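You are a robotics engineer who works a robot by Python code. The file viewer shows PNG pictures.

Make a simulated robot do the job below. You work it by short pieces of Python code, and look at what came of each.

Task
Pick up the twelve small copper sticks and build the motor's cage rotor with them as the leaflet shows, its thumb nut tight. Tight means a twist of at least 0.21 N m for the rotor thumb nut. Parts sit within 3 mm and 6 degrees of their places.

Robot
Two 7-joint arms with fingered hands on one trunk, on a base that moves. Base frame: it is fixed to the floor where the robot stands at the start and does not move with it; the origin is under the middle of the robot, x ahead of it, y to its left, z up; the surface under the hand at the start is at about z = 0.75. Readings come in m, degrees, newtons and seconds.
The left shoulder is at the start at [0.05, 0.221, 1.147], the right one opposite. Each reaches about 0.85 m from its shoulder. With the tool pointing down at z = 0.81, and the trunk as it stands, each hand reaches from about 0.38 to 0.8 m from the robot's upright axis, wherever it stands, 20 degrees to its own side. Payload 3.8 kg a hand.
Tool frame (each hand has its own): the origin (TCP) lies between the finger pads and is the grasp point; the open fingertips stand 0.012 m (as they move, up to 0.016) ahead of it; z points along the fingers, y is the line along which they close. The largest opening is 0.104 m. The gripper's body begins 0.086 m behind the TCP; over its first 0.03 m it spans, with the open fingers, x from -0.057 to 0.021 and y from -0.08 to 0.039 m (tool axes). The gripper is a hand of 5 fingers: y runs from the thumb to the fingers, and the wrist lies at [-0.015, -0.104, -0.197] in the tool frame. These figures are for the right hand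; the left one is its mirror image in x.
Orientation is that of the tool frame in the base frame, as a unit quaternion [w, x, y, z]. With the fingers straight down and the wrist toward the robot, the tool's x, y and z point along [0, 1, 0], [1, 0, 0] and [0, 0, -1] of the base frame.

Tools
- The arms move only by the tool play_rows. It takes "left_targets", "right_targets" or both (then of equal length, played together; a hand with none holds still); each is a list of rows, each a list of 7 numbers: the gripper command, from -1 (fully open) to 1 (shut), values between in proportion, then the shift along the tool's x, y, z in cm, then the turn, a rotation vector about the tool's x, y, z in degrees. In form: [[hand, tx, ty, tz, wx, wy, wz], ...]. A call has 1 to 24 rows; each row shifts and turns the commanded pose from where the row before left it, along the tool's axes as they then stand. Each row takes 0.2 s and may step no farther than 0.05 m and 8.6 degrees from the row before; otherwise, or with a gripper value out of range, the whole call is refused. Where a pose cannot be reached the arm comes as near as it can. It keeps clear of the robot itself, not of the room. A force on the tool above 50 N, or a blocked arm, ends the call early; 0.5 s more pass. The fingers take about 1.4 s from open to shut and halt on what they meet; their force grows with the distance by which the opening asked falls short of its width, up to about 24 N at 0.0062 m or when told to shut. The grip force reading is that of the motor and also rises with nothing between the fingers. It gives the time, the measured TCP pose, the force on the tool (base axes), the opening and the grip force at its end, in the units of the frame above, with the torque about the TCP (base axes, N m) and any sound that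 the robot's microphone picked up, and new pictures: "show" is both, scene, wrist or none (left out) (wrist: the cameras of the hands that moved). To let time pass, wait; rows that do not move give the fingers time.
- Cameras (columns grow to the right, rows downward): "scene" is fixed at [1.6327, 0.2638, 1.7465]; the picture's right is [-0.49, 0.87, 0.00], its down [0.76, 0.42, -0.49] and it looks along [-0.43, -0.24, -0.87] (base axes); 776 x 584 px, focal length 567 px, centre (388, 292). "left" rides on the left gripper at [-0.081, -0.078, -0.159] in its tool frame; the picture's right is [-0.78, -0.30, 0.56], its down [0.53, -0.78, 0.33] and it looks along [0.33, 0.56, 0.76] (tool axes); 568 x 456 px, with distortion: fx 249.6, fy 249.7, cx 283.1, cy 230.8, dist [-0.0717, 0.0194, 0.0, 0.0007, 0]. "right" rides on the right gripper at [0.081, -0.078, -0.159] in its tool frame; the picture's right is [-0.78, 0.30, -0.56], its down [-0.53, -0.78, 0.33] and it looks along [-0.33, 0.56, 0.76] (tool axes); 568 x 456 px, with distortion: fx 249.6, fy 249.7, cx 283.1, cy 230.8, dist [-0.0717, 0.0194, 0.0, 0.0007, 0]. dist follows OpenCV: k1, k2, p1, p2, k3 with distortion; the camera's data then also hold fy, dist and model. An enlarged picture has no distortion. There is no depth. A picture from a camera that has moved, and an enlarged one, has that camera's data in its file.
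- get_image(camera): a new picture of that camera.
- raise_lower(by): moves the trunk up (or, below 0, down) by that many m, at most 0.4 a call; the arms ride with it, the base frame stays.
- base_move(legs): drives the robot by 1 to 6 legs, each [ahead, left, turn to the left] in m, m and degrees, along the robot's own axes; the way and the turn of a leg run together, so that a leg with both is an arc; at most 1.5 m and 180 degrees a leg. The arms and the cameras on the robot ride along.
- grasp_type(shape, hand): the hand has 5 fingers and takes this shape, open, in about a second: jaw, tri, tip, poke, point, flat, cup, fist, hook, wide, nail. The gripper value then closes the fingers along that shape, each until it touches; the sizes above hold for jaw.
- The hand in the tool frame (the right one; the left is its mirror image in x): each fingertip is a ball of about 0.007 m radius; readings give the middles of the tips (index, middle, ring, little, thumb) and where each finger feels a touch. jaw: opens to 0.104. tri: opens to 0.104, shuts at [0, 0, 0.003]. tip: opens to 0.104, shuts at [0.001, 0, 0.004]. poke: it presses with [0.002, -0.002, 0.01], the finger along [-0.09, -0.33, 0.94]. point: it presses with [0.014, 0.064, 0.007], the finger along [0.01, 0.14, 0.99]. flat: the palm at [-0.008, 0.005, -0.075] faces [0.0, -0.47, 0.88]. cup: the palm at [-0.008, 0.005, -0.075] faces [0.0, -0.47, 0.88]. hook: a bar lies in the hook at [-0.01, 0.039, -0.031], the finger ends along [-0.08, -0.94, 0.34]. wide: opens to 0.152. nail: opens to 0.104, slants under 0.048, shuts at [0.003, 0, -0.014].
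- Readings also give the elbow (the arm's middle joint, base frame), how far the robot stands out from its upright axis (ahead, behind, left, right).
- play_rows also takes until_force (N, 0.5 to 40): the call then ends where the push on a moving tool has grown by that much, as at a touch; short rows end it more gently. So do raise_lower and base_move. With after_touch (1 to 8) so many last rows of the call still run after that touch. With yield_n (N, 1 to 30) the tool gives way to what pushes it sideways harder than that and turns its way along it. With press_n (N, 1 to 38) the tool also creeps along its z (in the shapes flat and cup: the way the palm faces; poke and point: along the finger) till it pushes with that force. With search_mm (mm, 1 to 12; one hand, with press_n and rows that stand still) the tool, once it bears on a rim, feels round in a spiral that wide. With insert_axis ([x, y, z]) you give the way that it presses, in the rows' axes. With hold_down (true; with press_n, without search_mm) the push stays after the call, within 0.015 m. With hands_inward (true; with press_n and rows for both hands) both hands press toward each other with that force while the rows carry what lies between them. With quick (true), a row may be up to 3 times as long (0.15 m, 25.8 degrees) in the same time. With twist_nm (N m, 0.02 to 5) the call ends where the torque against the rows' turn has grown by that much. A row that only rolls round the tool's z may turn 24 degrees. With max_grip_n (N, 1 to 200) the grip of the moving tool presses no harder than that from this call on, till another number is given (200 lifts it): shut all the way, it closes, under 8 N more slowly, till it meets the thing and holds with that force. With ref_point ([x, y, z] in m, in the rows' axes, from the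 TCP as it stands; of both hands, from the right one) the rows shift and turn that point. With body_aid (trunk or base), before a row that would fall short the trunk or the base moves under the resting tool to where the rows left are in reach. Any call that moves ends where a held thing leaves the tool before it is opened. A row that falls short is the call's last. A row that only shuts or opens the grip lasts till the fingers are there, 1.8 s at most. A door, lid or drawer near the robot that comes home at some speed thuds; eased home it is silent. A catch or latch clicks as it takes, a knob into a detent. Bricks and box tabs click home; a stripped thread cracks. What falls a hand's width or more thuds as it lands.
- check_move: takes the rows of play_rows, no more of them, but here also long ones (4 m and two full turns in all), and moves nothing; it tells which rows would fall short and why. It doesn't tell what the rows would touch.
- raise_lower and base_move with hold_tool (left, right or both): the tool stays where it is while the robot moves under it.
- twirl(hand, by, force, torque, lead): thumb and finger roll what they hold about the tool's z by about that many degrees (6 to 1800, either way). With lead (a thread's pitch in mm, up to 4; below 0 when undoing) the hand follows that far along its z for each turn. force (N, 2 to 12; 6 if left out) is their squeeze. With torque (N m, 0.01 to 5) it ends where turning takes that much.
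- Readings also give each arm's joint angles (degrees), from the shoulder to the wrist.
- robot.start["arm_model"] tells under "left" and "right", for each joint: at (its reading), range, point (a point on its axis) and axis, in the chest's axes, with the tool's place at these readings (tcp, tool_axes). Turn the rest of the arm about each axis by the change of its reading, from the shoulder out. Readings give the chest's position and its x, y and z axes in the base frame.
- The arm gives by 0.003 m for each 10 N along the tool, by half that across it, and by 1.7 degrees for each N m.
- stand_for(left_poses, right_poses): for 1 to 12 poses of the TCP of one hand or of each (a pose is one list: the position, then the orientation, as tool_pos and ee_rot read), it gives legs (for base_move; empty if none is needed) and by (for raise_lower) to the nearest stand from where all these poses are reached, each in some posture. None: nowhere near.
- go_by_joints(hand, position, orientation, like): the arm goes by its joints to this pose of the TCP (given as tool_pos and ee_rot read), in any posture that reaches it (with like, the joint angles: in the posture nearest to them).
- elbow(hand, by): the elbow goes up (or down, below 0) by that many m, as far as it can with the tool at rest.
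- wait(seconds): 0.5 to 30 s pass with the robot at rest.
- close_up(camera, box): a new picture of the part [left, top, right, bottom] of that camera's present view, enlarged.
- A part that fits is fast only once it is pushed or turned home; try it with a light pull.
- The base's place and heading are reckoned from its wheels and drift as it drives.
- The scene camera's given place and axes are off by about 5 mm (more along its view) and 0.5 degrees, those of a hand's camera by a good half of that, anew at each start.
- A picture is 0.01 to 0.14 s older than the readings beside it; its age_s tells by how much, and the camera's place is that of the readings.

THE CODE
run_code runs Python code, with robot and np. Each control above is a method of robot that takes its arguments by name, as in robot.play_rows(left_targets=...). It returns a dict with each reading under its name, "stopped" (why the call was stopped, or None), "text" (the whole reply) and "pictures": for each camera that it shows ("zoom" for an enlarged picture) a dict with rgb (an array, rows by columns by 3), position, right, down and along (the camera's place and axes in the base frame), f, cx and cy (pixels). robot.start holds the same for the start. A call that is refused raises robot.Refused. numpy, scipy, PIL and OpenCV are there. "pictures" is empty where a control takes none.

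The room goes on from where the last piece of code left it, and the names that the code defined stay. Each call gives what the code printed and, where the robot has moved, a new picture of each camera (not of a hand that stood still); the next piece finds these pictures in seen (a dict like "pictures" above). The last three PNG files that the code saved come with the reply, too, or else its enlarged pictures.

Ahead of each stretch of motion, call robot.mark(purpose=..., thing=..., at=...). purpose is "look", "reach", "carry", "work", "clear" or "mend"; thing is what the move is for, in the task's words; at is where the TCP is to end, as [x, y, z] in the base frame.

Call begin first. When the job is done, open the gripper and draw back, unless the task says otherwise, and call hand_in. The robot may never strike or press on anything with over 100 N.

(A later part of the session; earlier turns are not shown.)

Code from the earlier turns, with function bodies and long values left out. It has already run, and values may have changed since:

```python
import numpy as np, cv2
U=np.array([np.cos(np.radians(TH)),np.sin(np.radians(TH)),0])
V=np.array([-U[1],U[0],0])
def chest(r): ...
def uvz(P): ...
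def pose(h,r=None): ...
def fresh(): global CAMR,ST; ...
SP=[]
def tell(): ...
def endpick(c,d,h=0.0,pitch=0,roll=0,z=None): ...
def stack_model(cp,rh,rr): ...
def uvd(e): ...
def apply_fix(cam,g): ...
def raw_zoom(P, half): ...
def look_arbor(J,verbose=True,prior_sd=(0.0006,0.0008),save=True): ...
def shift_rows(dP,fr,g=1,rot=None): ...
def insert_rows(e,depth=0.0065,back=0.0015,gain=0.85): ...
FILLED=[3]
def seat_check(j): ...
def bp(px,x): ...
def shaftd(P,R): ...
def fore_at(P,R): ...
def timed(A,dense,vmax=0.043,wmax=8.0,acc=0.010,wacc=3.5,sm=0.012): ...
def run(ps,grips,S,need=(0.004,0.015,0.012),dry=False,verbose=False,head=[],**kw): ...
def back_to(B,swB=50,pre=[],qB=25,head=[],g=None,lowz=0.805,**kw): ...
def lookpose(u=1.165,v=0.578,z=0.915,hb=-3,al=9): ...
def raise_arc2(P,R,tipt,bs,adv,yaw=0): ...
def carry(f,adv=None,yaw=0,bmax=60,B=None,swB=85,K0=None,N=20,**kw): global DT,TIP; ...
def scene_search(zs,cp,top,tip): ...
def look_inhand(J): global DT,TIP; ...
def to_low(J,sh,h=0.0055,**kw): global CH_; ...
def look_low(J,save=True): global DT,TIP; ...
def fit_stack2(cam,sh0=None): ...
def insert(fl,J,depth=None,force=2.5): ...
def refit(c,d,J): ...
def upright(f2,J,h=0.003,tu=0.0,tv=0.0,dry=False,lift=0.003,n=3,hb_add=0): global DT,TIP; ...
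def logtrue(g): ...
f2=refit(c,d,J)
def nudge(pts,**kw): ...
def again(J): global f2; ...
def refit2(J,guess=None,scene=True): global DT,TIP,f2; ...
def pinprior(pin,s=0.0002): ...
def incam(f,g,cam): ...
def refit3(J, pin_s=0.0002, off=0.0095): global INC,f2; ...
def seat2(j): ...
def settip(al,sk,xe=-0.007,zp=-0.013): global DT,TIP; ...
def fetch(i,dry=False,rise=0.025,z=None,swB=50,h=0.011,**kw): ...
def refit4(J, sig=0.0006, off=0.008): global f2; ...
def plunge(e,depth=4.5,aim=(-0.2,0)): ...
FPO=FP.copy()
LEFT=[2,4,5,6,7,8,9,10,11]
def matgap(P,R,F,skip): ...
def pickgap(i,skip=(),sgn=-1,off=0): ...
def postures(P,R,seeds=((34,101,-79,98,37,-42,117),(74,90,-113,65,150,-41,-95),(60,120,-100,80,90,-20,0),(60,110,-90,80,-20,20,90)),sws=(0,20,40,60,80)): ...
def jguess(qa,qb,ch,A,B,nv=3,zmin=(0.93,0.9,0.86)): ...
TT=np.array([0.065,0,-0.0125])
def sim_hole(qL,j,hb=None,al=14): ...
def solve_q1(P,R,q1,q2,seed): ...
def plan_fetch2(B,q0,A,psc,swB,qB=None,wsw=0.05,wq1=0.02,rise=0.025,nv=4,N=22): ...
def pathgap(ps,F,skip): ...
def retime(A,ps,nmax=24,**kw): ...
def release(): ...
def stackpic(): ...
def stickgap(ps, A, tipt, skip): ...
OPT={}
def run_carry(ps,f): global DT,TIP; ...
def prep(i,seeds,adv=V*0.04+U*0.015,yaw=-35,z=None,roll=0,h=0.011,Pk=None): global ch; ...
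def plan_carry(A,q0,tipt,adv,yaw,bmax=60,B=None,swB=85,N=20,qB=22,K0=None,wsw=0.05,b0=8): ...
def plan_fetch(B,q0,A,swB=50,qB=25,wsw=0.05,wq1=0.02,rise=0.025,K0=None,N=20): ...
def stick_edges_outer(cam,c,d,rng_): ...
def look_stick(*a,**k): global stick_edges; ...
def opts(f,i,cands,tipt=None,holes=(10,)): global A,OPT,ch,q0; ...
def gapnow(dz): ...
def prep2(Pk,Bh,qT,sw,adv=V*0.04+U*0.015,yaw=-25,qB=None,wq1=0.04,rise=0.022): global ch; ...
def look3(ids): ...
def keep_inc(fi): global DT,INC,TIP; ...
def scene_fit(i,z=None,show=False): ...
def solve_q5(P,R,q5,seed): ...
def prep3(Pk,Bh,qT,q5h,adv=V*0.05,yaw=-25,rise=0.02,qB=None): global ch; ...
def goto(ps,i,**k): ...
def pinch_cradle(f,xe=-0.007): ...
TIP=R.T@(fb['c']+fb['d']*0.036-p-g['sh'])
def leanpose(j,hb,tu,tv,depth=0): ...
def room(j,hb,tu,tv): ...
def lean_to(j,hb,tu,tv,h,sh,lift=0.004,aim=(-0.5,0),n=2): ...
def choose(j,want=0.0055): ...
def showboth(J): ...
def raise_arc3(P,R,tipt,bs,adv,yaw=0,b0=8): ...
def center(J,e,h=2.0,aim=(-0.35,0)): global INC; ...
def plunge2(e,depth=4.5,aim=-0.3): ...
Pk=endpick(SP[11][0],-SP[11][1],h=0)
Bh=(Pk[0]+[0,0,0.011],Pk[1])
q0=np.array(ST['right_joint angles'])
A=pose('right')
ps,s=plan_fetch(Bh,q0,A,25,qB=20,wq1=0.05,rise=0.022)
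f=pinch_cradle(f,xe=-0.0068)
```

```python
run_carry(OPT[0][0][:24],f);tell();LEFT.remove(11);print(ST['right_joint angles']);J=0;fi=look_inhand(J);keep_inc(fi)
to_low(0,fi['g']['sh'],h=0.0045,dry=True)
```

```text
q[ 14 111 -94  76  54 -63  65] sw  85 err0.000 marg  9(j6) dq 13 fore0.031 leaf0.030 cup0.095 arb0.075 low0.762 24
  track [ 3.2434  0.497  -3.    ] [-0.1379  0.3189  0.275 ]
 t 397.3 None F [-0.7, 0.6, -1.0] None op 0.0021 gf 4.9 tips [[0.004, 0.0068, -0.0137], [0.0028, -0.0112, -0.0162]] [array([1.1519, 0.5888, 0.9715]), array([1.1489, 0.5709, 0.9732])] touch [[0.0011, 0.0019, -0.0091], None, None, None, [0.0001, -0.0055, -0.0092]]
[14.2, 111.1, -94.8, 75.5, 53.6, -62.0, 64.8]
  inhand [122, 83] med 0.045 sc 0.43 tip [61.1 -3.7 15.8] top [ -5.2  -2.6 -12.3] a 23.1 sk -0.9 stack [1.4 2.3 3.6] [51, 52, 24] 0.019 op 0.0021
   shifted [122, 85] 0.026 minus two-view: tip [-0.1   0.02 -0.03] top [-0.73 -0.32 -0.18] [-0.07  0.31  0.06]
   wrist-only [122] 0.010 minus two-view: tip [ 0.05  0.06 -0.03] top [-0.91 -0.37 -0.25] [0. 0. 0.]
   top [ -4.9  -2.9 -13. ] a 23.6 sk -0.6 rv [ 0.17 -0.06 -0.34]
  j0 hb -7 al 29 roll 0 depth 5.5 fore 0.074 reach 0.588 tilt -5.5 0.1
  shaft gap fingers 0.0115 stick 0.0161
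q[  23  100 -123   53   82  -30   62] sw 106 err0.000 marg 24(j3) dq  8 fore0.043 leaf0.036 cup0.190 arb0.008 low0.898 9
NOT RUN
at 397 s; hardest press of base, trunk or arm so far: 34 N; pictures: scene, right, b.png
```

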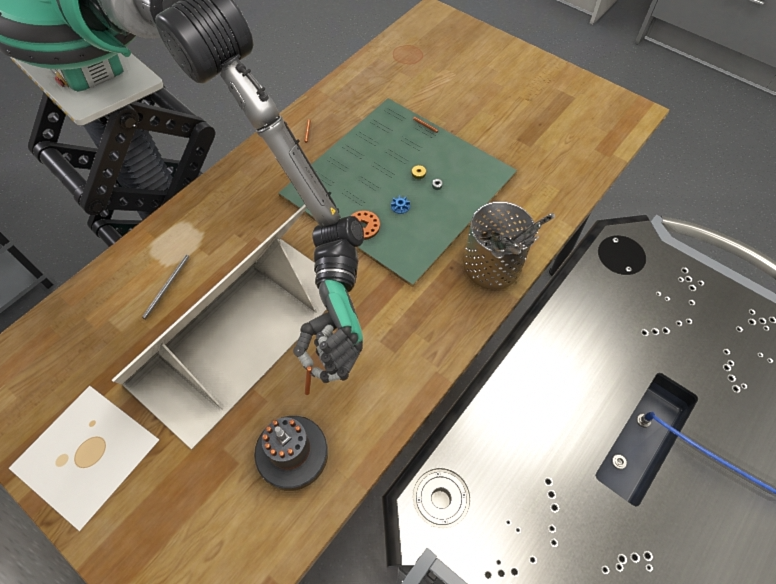

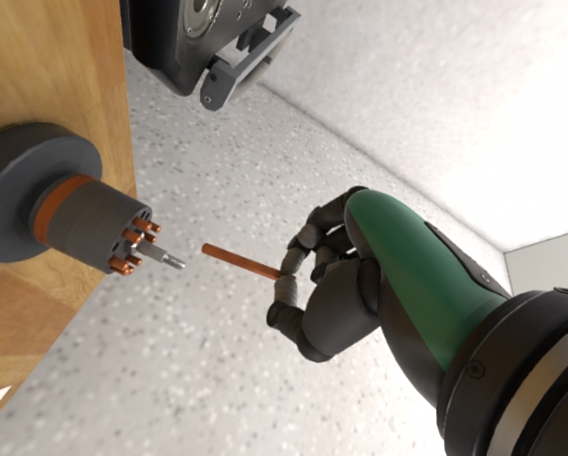

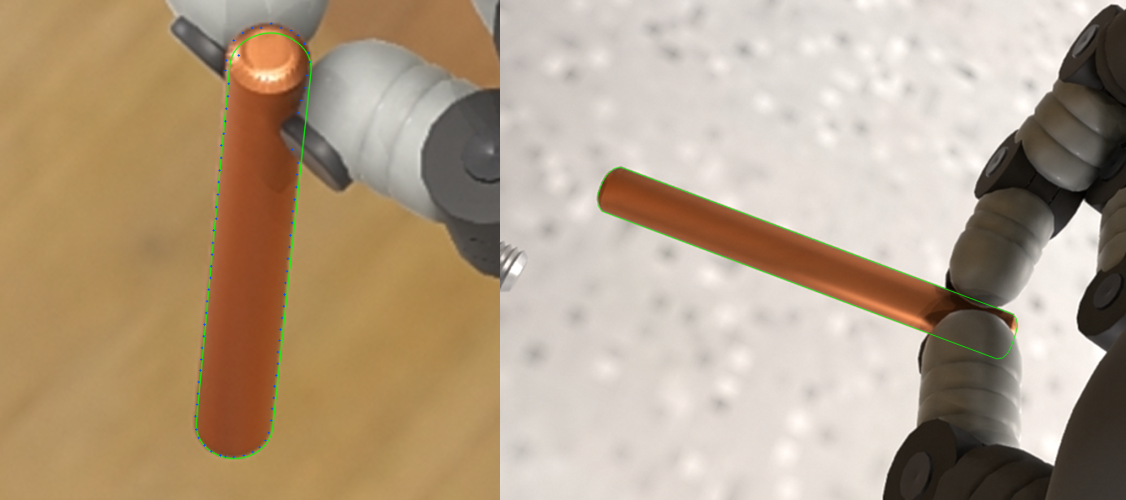

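```python
TIP=TIP+np.array([-0.4,0,0.92])*0.0015
to_low(0,fi['g']['sh'],h=0.0045);tell();print(ST['right_joint angles']);refit4(J);print(gapnow((0,5,7,8,9,10)))
```

```text
j0 hb -7 al 29 roll 0 depth 5.5 fore 0.074 reach 0.588 tilt -5.5 0.1
  shaft gap fingers 0.0120 stick 0.0161
q[  23  100 -123   53   82  -30   62] sw 105 err0.000 marg 24(j3) dq  7 fore0.043 leaf0.036 cup0.190 arb0.009 low0.898 9
  track [ 0.756  1.008 -4.758] [-0.2273  0.1038 -0.0926]
 t 399.4 None F [0.2, 0.6, 0.4] None op 0.0024 gf 4.9 tips [[0.004, 0.0068, -0.0137], [0.0041, -0.0108, -0.0152]] [array([1.235 , 0.6132, 0.9149]), array([1.2314, 0.5959, 0.9156])] touch [[0.0003, 0.0004, -0.0096], None, None, None, [0.0007, -0.0059, -0.0093]]
[22.0, 100.1, -121.7, 52.7, 82.3, -31.1, 61.8]
  carried [-2.49 -1.54  4.37] | wrist [111] 0.022 [-2.38 -1.56  4.63] | both [113, 40] 0.013 [-0.62 -1.02  4.03] | tilt [-5.2  0.3] top moved [ 0.07 -0.26  0.26] [-0.02 -0.27 -0.2 ] [53, 43, 18]
  true-cmd [ 3.03  1.09 -0.13] sh [2.28 0.08 4.63]
[np.float64(11.6), np.float64(7.2), np.float64(5.5), np.float64(4.7), np.float64(3.9), np.float64(3.2)]
at 399 s; hardest press of base, trunk or arm so far: 34 N; pictures: scene, right, b.png
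```

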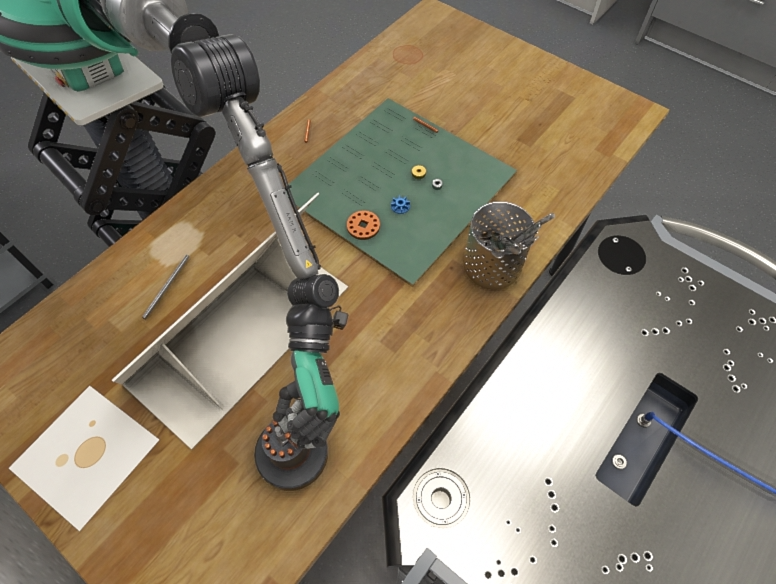

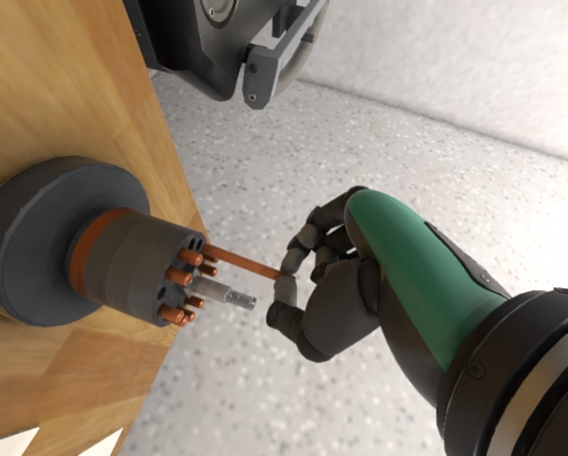

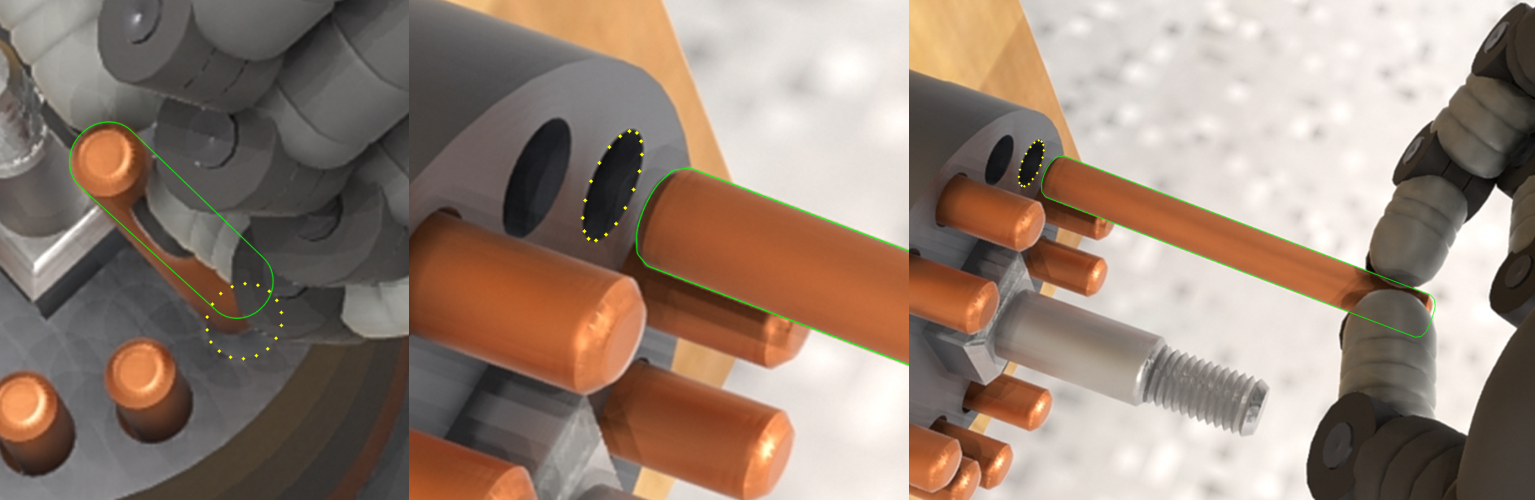

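```python
center(0,uvd(f2['errb']),aim=(-0.3,0))
```

```text
track [ 1.958   0.2611 -3.5901] [-0.1593  0.1284  0.0276]
 t 400.0 None F [0.0, -0.7, -0.3] None op 0.0024 gf 5.3 tips [[0.004, 0.0068, -0.0137], [0.0041, -0.0108, -0.0152]] [array([1.2365, 0.6134, 0.9141]), array([1.2329, 0.5961, 0.9147])] touch [[0.0013, 0.001, -0.0094], None, None, None, [0.0006, -0.0064, -0.0087]]
  carried [ 0.02 -0.11  2.1 ] | wrist [112] 0.019 [ 0.21 -0.1   2.6 ] | both [113, 40] 0.030 [ 0.47 -0.02  2.24] | tilt [-3.6  0.8] top moved [-0.01 -0.03  0.51] [0.28 0.08 0.15] [47, 42, 23]
  true-cmd [ 3.31  0.98 -0.21] sh [1.35 0.72 3.38]
at 400 s; hardest press of base, trunk or arm so far: 34 N; pictures: scene, b.png
```

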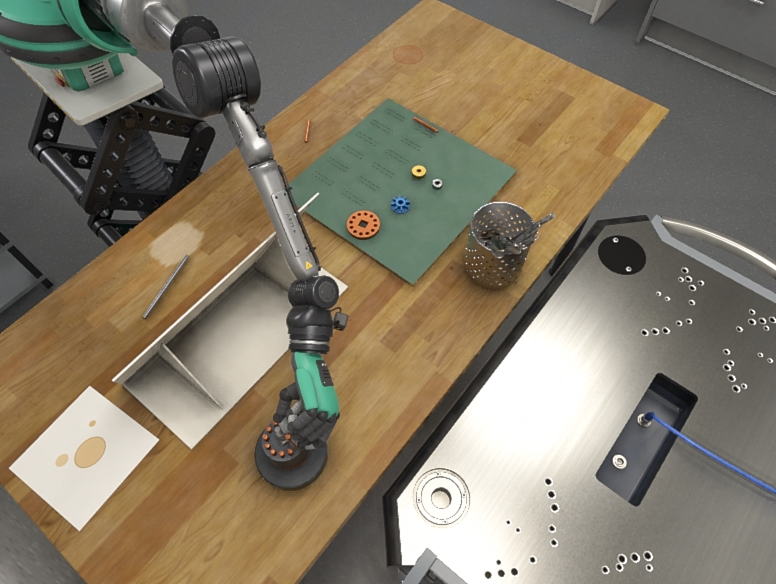

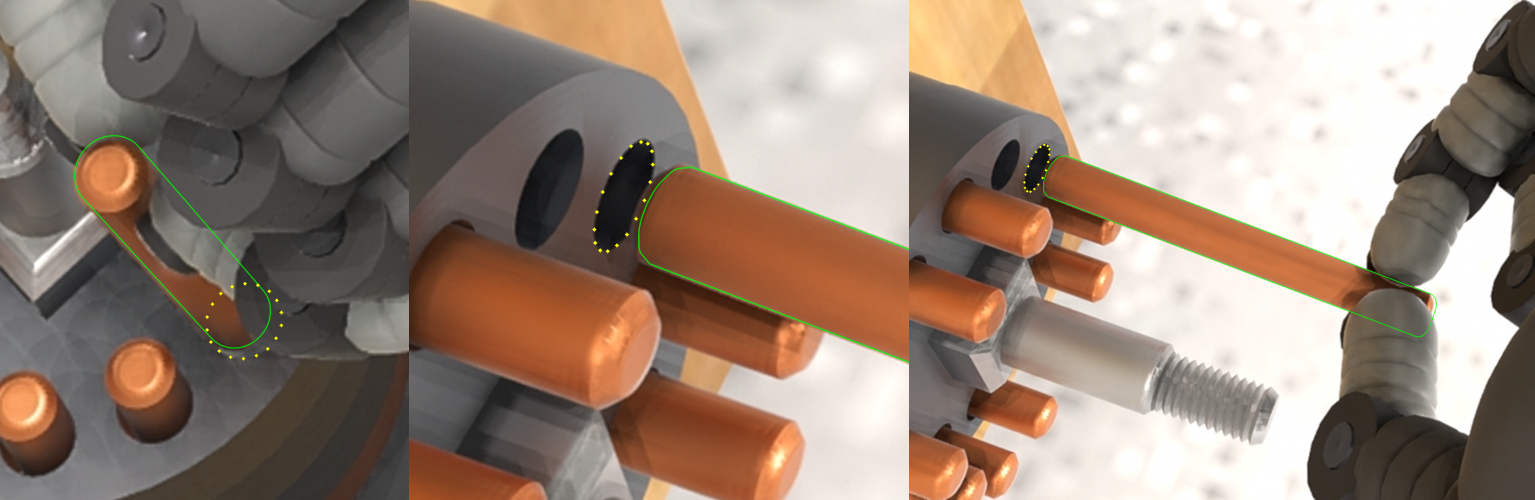

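```python
plunge2((0.35,-0.05,2.25))
```

```text
track [ 1.149   0.0979 -5.2846] [-0.229   0.1046 -0.1209]
 t 400.8 None F [-1.1, -0.4, -0.3] None op 0.0024 gf 5.2 tips [[0.004, 0.0068, -0.0137], [0.0041, -0.0108, -0.0152]] [array([1.2349, 0.6133, 0.9056]), array([1.2313, 0.5961, 0.9062])] touch [[0.0004, 0.0022, -0.0092], None, None, None, [0.002, -0.0062, -0.0093]]
  carried [-1.37  0.03 -4.8 ] | wrist [101] 0.019 [-0.51  0.09 -2.47] | both [101, 41] 0.022 [-0.5   0.09 -2.54] | tilt [-3.   0.8] top moved [-0.06 -0.1   2.38] [ 0.1  -0.03  2.31] [34, 49, 22]
  true-cmd [ 2.9   0.82 -0.09] sh [1.75 0.73 5.19]
at 401 s; hardest press of base, trunk or arm so far: 34 N; pictures: scene, right, b.png
```

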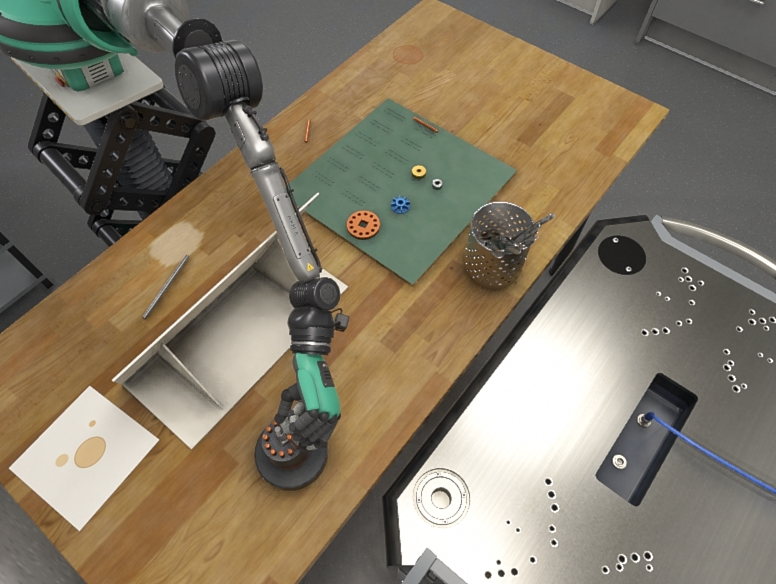

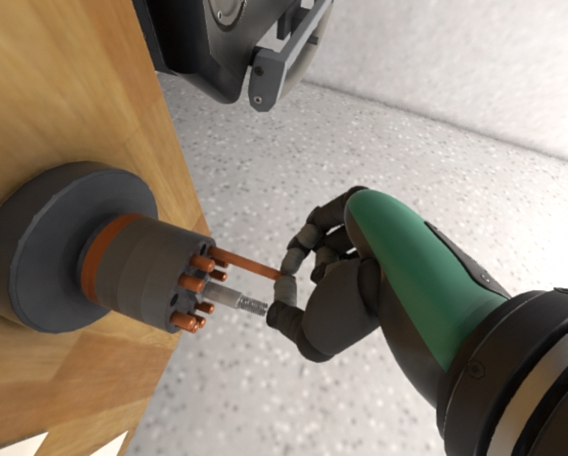

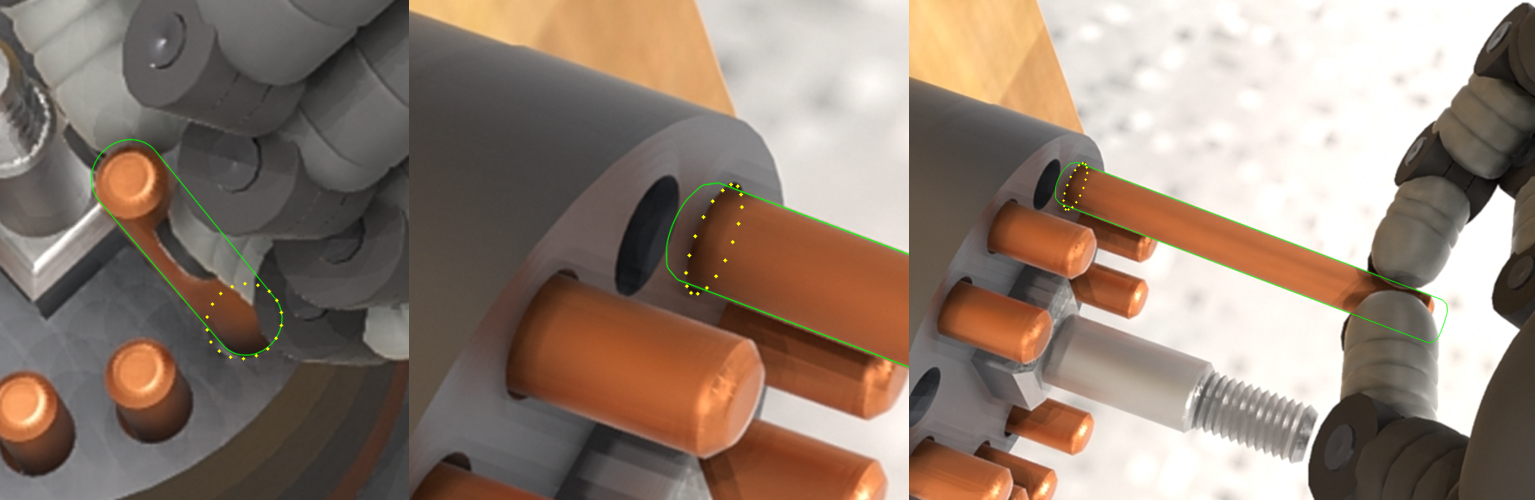

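```python
FILLED.append(0);g=release();tell();ch=chest(ST)
Pk=endpick(SP[9][0],-SP[9][1],h=0);Bh=(Pk[0]+[0,0,0.012],Pk[1]);q0=np.array(ST['right_joint angles']);A=pose('right')
ps,s=plan_fetch(Bh,q0,A,15,qB=25,wq1=0.04,rise=0.02);print(pathgap(ps,FPO,[]),[round(np.linalg.norm(a[0]-b[0])*1000) for a,b in zip(ps[:-1],ps[1:])])
for yaw,adv in ((-20,V*0.05+U*0.06),):
    psc,sc=plan_carry(Pk,s['q'],TT,adv,yaw,b0=20);print('   ',stickgap(psc,Pk,TT,[9]))
g=seat2(None)
```

```text
track [ 1.6104  0.0656 -3.6469] [-0.2592  0.1487 -0.0047]
 t 402.3 None F [-0.7, 0.2, -1.5] [-0.05, -0.18, -0.09] op 0.0152 gf 0.0 tips [[0.0028, 0.0156, -0.0131], [0.0034, -0.0161, -0.0153]] [array([1.2375, 0.6219, 0.908 ]), array([1.2313, 0.5907, 0.9086])] touch None
  fetch q[ 41  71 -59  72  91 -29 -15] sw   7 err0.000 marg 26(j3) dq  6 fore0.053 leaf0.030 cup0.074 arb0.011 low0.774 24 cost 14.0
{9: 9.7} [17, 29, 40, 42, 42, 42, 42, 42, 42, 42, 42, 42, 42, 42, 42, 42, 42, 42, 42, 41, 30, 17, 10]
  carry q[  24  112 -100   76   50  -65   63] sw  81 err0.000 marg 13(j6) dq 21 fore0.030 leaf0.030 cup0.063 arb0.069 low0.763 25 cost 11.4 qA [ 39  70 -64 101   0 -85  42]
    ({}, {})
at 402 s; hardest press of base, trunk or arm so far: 34 N; pictures: scene, right, b.png
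```

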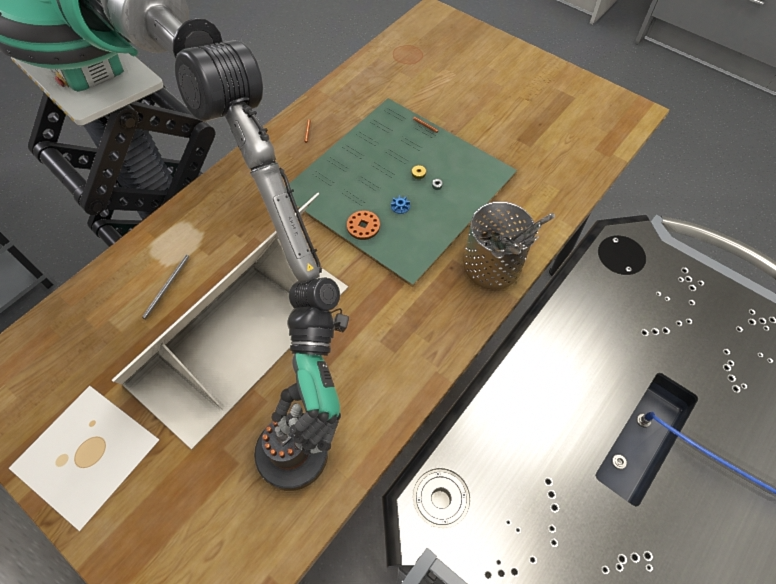

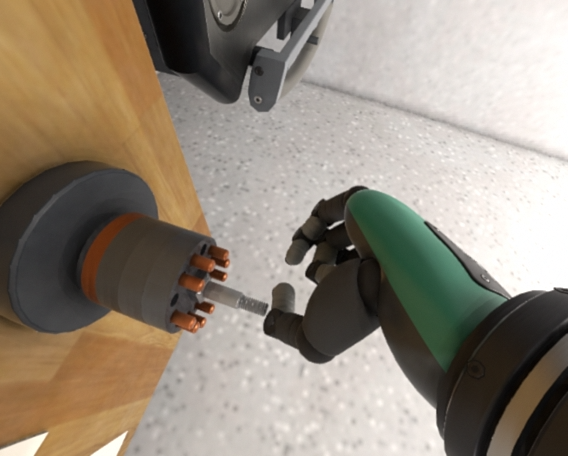

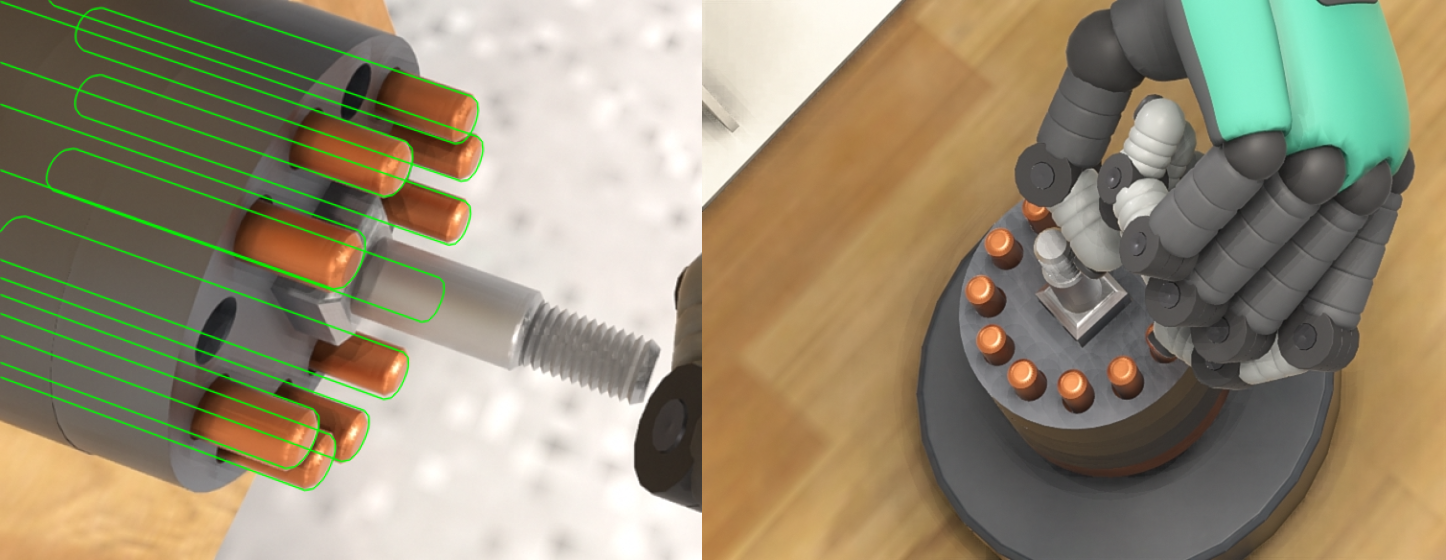

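```python
f=goto(ps,9)
```

```text
q[ 41  71 -59  72  91 -29 -15] sw   7 err0.000 marg 26(j3) dq  6 fore0.053 leaf0.030 cup0.074 arb0.011 low0.774 24
  track [-0.0429 -1.1937 -1.8508] [-0.332   0.0735  0.163 ]
 t 407.5 None F [0.1, -0.4, -0.4] None op 0.0152 gf 0.1 tips [[0.0028, 0.0156, -0.0131], [0.0034, -0.0161, -0.0153]] [array([0.4447, 0.3394, 0.7804]), array([0.4763, 0.3375, 0.7826])] touch None
[42.4, 70.7, -60.5, 70.9, 92.2, -28.7, -15.8] [1.0707, -0.7741, 1.2001]
  stick n [111] med 0.070 dz 0.5 moved [2.5 0.7 0.5] end in tool [-8.2 -4.2  0.5] alpha 0.1 skew -0.0
at 408 s; hardest press of base, trunk or arm so far: 34 N; pictures: scene, right, b.png
```

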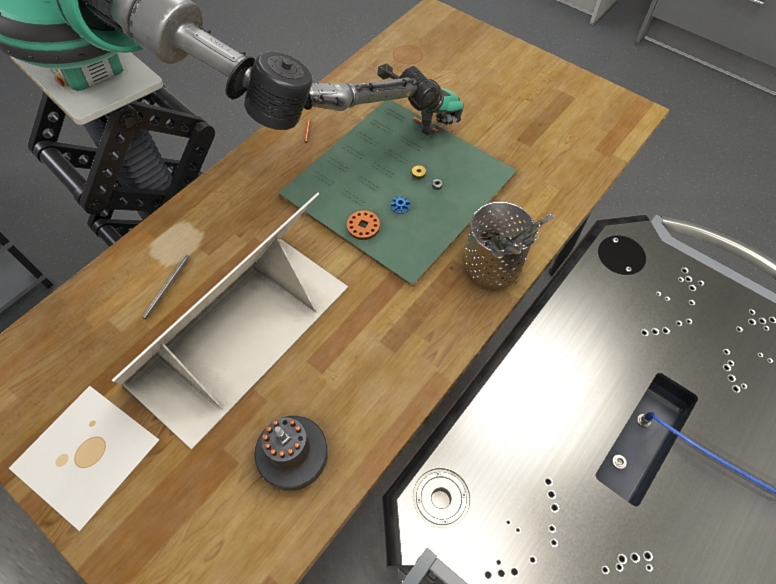

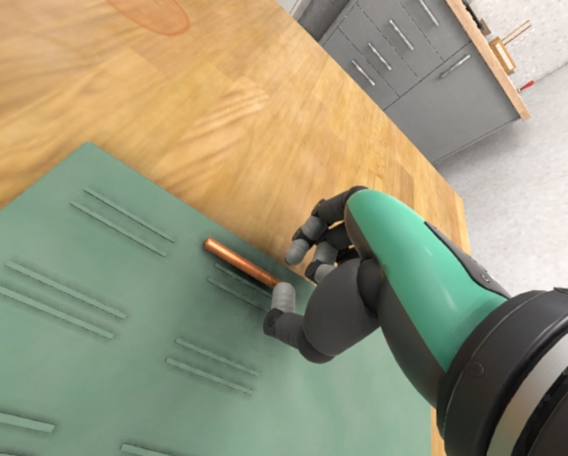

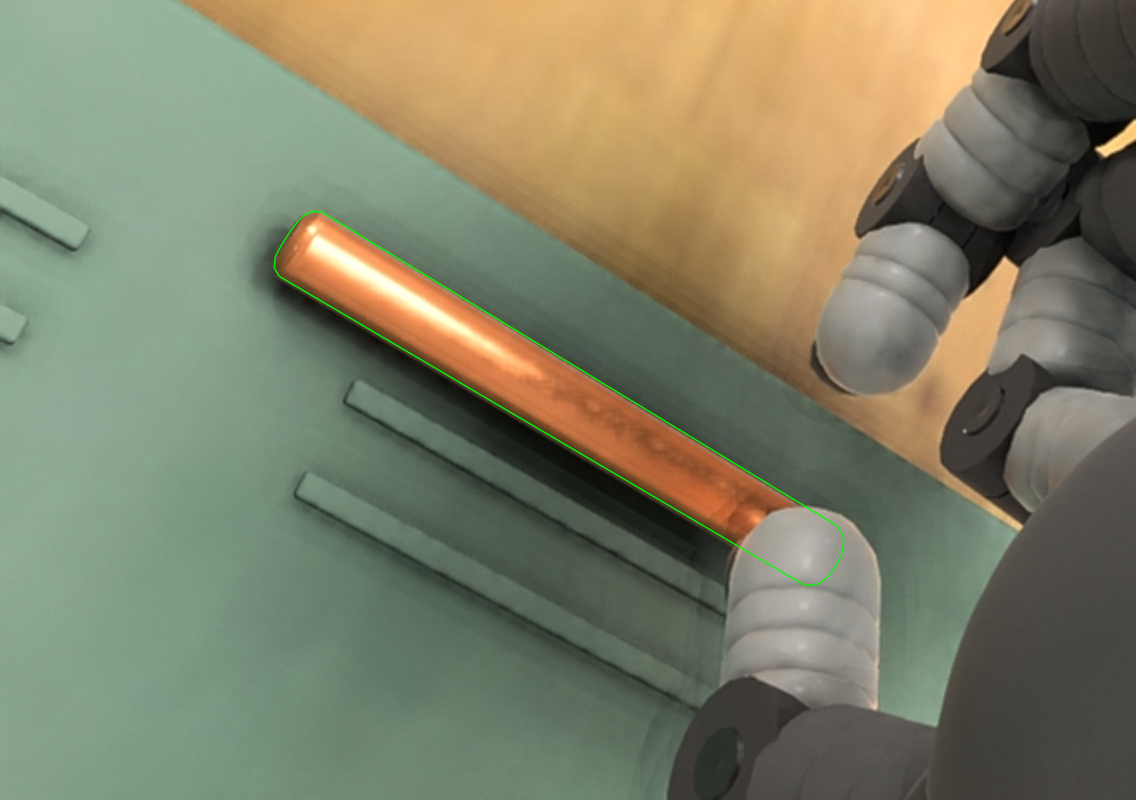

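```python
f=pinch_cradle(f,xe=-0.0072)
opts(f,9,((-20,V*0.05+U*0.05,20),),holes=(1,))
```

```text
track [0. 0. 0.] [0. 0. 0.]
 t 411.3 None F [0.7, 0.2, 3.6] [0.11, 0.26, 1.38] op 0.0033 gf 5.1 tips [[0.0043, 0.0063, -0.0138], [0.0028, -0.0113, -0.016]] [array([0.4555, 0.3393, 0.7682]), array([0.4731, 0.3401, 0.7705])] touch [[0.0033, 0.0012, -0.0101], None, None, None, [0.0009, -0.007, -0.01]]
[41.1, 69.5, -60.3, 69.1, 93.4, -27.4, -17.9]
  stick n [106] med 0.062 dz 0.6 moved [-1.2  0.1  0.6] end in tool [ -6.4  -2.  -12.5] alpha 0.0 skew 0.6
  carry q[  24  112 -101   75   50  -65   62] sw  80 err0.000 marg 14(j6) dq 22 fore0.029 leaf0.030 cup0.061 arb0.069 low0.761 26 cost 11.6 qA [ 41  68 -65  98   0 -84  42]
     ({}, {})
    j1 q[  25   92 -119   47   73  -49   59] sw 100 err0.000 marg 28(j3) dq  5 fore0.017 leaf0.039 cup0.198 arb0.026 low0.846
at 411 s; hardest press of base, trunk or arm so far: 34 N; pictures: scene, right, b.png
```

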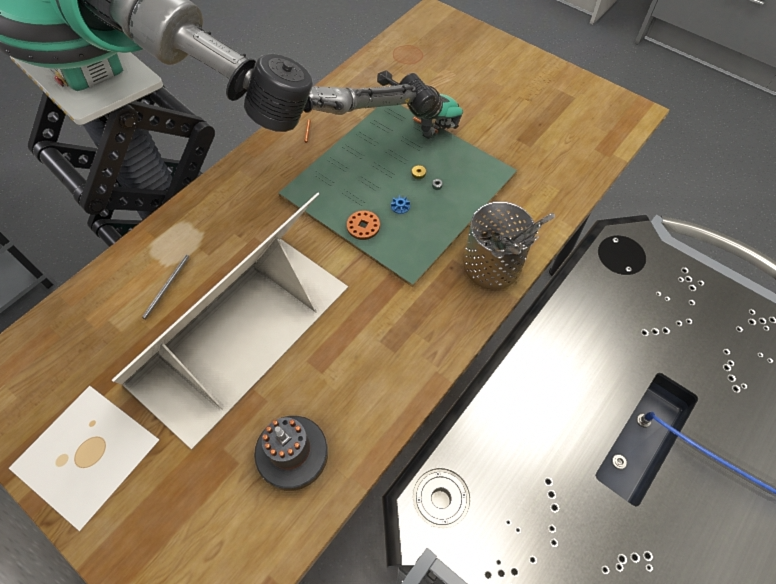

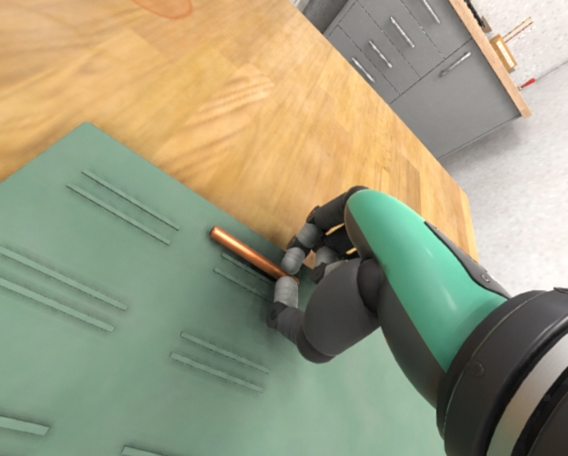

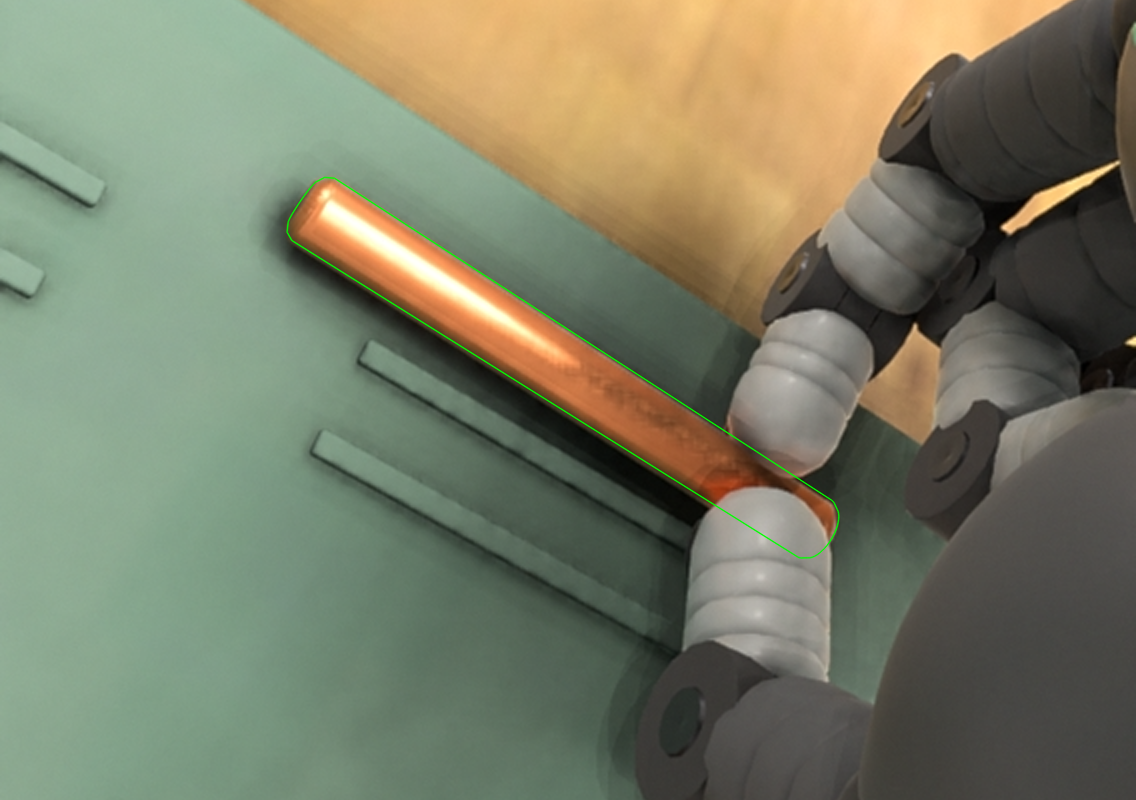

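```python
opts(f,9,((-22,V*0.06+U*0.03,20),),holes=(1,));ps=OPT[0][0];print(uvz(ps[23][0]),[round(np.linalg.norm(a[0]-b[0])*1000) for a,b in zip(ps[:-1],ps[1:])])
if len(ps)<=26:
    run_carry(ps[:24],f);tell();LEFT.remove(9);print(ST['right_joint angles']);J=1;fi=look_inhand(J);keep_inc(fi)
    to_low(1,fi['g']['sh'],h=0.0045,dry=True)
```

```text
carry q[  24  111 -101   75   50  -64   62] sw  80 err0.000 marg 14(j6) dq 22 fore0.030 leaf0.030 cup0.053 arb0.069 low0.761 26 cost 11.9 qA [ 43  64 -65  92   1 -83  39]
     ({}, {})
    j1 q[  24   92 -118   47   73  -49   59] sw 100 err0.000 marg 29(j3) dq  5 fore0.017 leaf0.039 cup0.198 arb0.026 low0.846
[1.1432 0.5823 0.9713] [8, 11, 10, 10, 12, 16, 24, 31, 41, 47, 47, 47, 47, 47, 47, 47, 47, 47, 47, 47, 47, 43, 31, 20, 9]
q[ 25 111 -97  76  49 -68  61] sw  76 err0.000 marg 14(j6) dq 22 fore0.030 leaf0.030 cup0.053 arb0.089 low0.761 24
  track [ 4.6483 -1.4269  0.3503] [0.0835 0.1253 0.1546]
 t 416.6 None F [-0.1, -0.2, -0.1] None op 0.0015 gf 5.3 tips [[0.0043, 0.0063, -0.0138], [0.0029, -0.011, -0.0148]] [array([1.1337, 0.5876, 0.9697]), array([1.1324, 0.5704, 0.9712])] touch [[0.0023, 0.0006, -0.0094], None, None, None, [0.0018, -0.0061, -0.0094]]
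[22.7, 111.3, -96.6, 76.9, 49.6, -66.9, 63.0]
  inhand [122, 72] med 0.032 sc 0.38 tip [64.1 -0.6  4.2] top [ -6.   -3.5 -11.8] a 12.9 sk 2.3 stack [0.9 1.3 1.7] [34, 47, 27] 0.017 op 0.0015
   shifted [121, 72] 0.020 minus two-view: tip [-0.52 -0.22 -0.01] top [-0.22 -0.07  0.02] [ 0.07  0.56 -0.04]
   wrist-only [121] 0.009 minus two-view: tip [-1.02 -0.43  0.01] top [0.13 0.07 0.08] [0. 0. 0.]
   top [ -6.   -3.6 -12. ] a 12.7 sk 2.2 rv [ 0.13 -0.11 -0.3 ]
  j1 hb -10 al 18 roll -4 depth 5.5 fore 0.056 reach 0.598 tilt -5.5 -0.8
  shaft gap fingers 0.0151 stick 0.0168
q[  27   95 -123   47   82  -42   52] sw 103 err0.000 marg 24(j3) dq  6 fore0.037 leaf0.034 cup0.177 arb0.012 low0.872 9
NOT RUN
at 417 s; hardest press of base, trunk or arm so far: 34 N; pictures: scene, right, b.png
```

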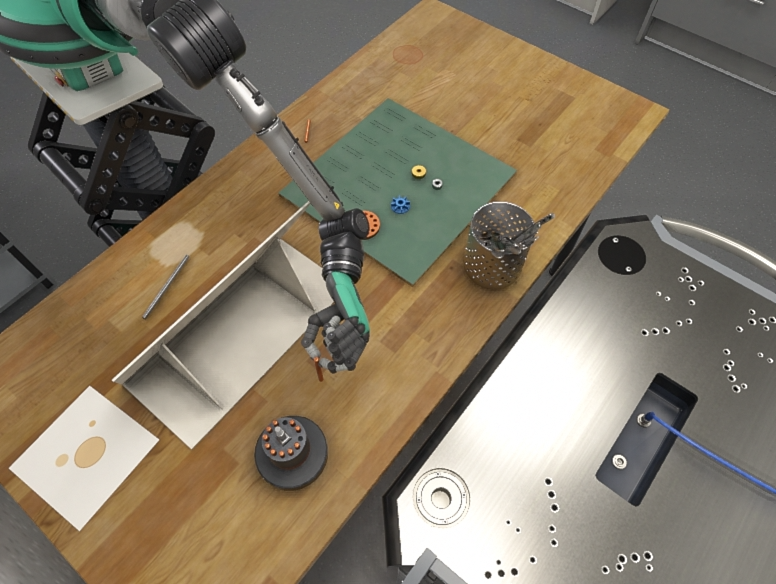

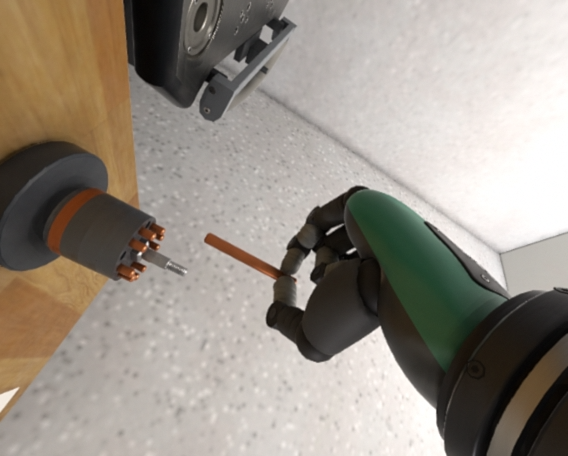

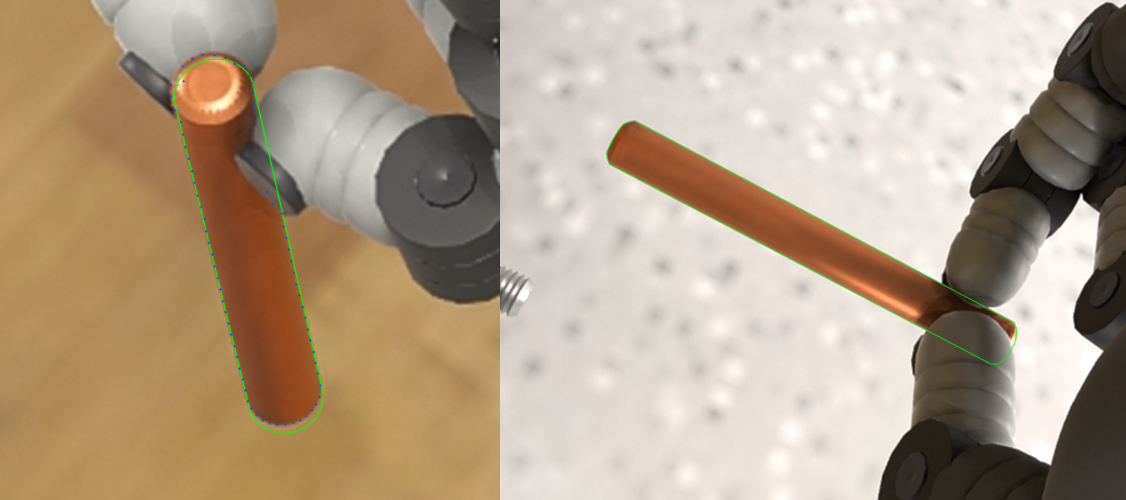

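```python
import inspect,time
to_low(1,fi['g']['sh'],h=0.0045);tell();refit4(J)
```

```text
j1 hb -10 al 18 roll -4 depth 5.5 fore 0.056 reach 0.598 tilt -5.5 -0.8
  shaft gap fingers 0.0151 stick 0.0168
q[  27   95 -123   47   82  -42   52] sw 103 err0.000 marg 24(j3) dq  6 fore0.037 leaf0.034 cup0.177 arb0.012 low0.872 9
  track [ 3.6085 -2.0902 -0.4861] [ 0.2489 -0.1753 -0.1136]
 t 418.8 None F [-0.4, 0.2, -1.1] None op 0.0015 gf 4.8 tips [[0.0043, 0.0063, -0.0138], [0.0029, -0.011, -0.0148]] [array([1.2259, 0.6082, 0.915 ]), array([1.2226, 0.5914, 0.9177])] touch [[0.0016, 0.0006, -0.01], None, None, None, [0.0009, -0.0055, -0.0091]]
  carried [-0.11 -0.3   4.97] | wrist [97] 0.017 [ 0.   -0.69  4.98] | both [98, 40] 0.016 [ 1.22 -0.36  5.47] | tilt [-5.2 -0.8] top moved [ 0.01 -0.03  0.02] [0.31 0.04 0.59] [34, 44, 26]
  true-cmd [ 5.07 -0.61  2.41] sh [1.46 1.48 2.9 ]
at 419 s; hardest press of base, trunk or arm so far: 34 N; pictures: scene, right, b.png
```

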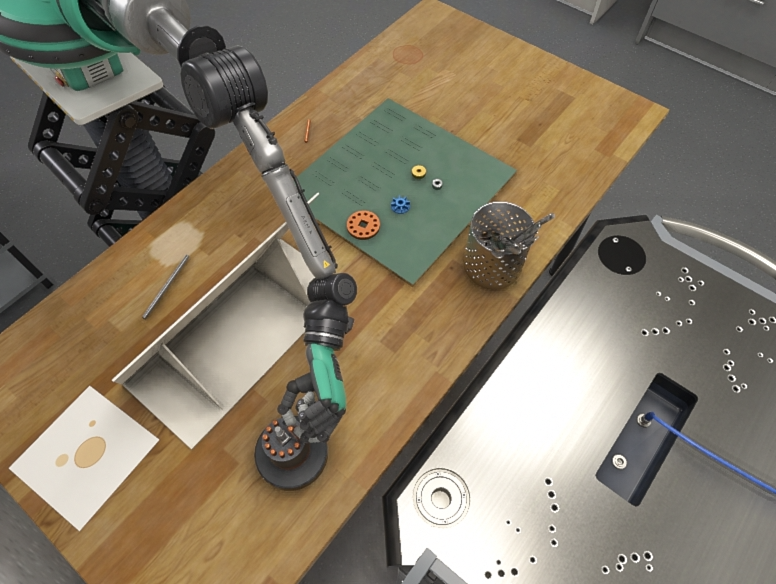

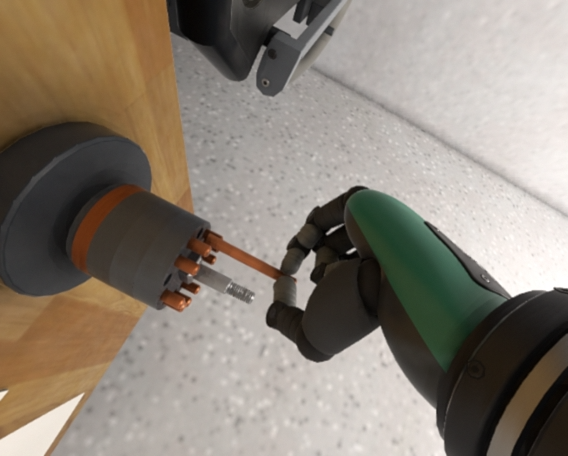

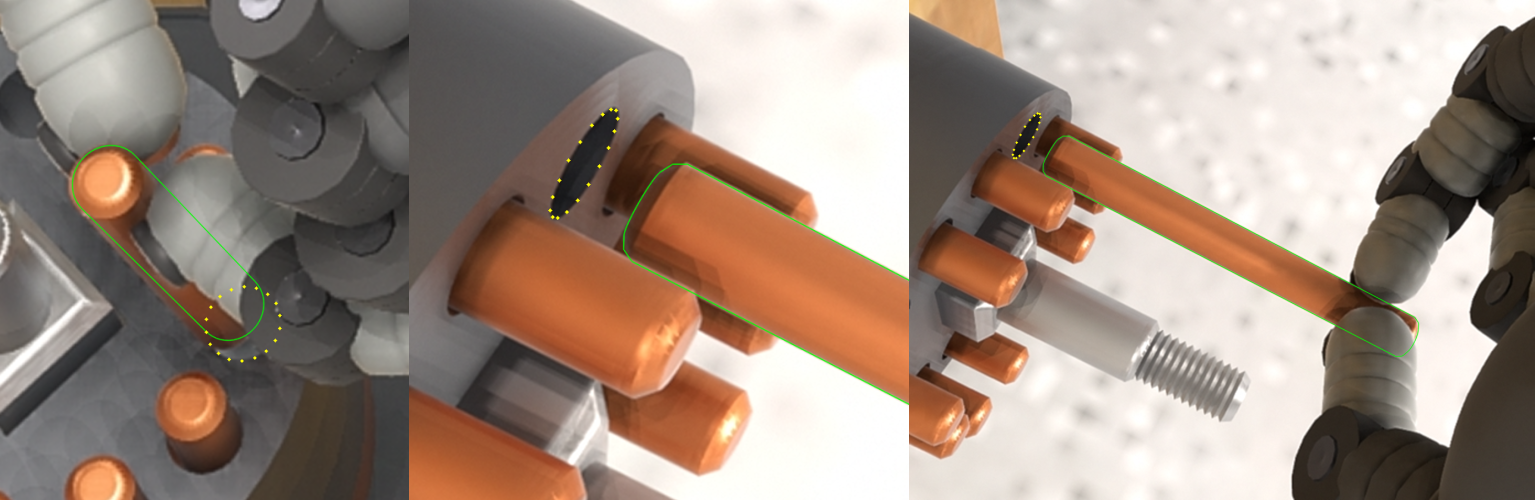

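```python
center(1,uvd(f2['errb']),aim=(-0.3,0))
```

```text
track [ 3.8914 -2.316  -1.9749] [ 0.0492  0.2668 -0.1901]
 t 419.5 None F [0.1, -0.3, -0.9] None op 0.0015 gf 5.2 tips [[0.0043, 0.0063, -0.0138], [0.0029, -0.011, -0.0148]] [array([1.2246, 0.6084, 0.91  ]), array([1.2214, 0.5915, 0.9129])] touch [[0.0021, 0.0011, -0.0096], None, None, None, [0.0015, -0.006, -0.0097]]
  carried [-0.95 -0.39  1.94] | wrist [101] 0.018 [-1.1  -0.44  1.22] | both [101, 38] 0.020 [-1.06 -0.43  1.23] | tilt [-5.2 -0.9] top moved [ 0.13  0.05 -0.75] [-0.28 -0.07 -0.7 ] [31, 45, 26]
  true-cmd [ 4.96 -0.82  2.51] sh [1.07 1.49 4.48]
at 420 s; hardest press of base, trunk or arm so far: 34 N; pictures: scene, right, b.png
```

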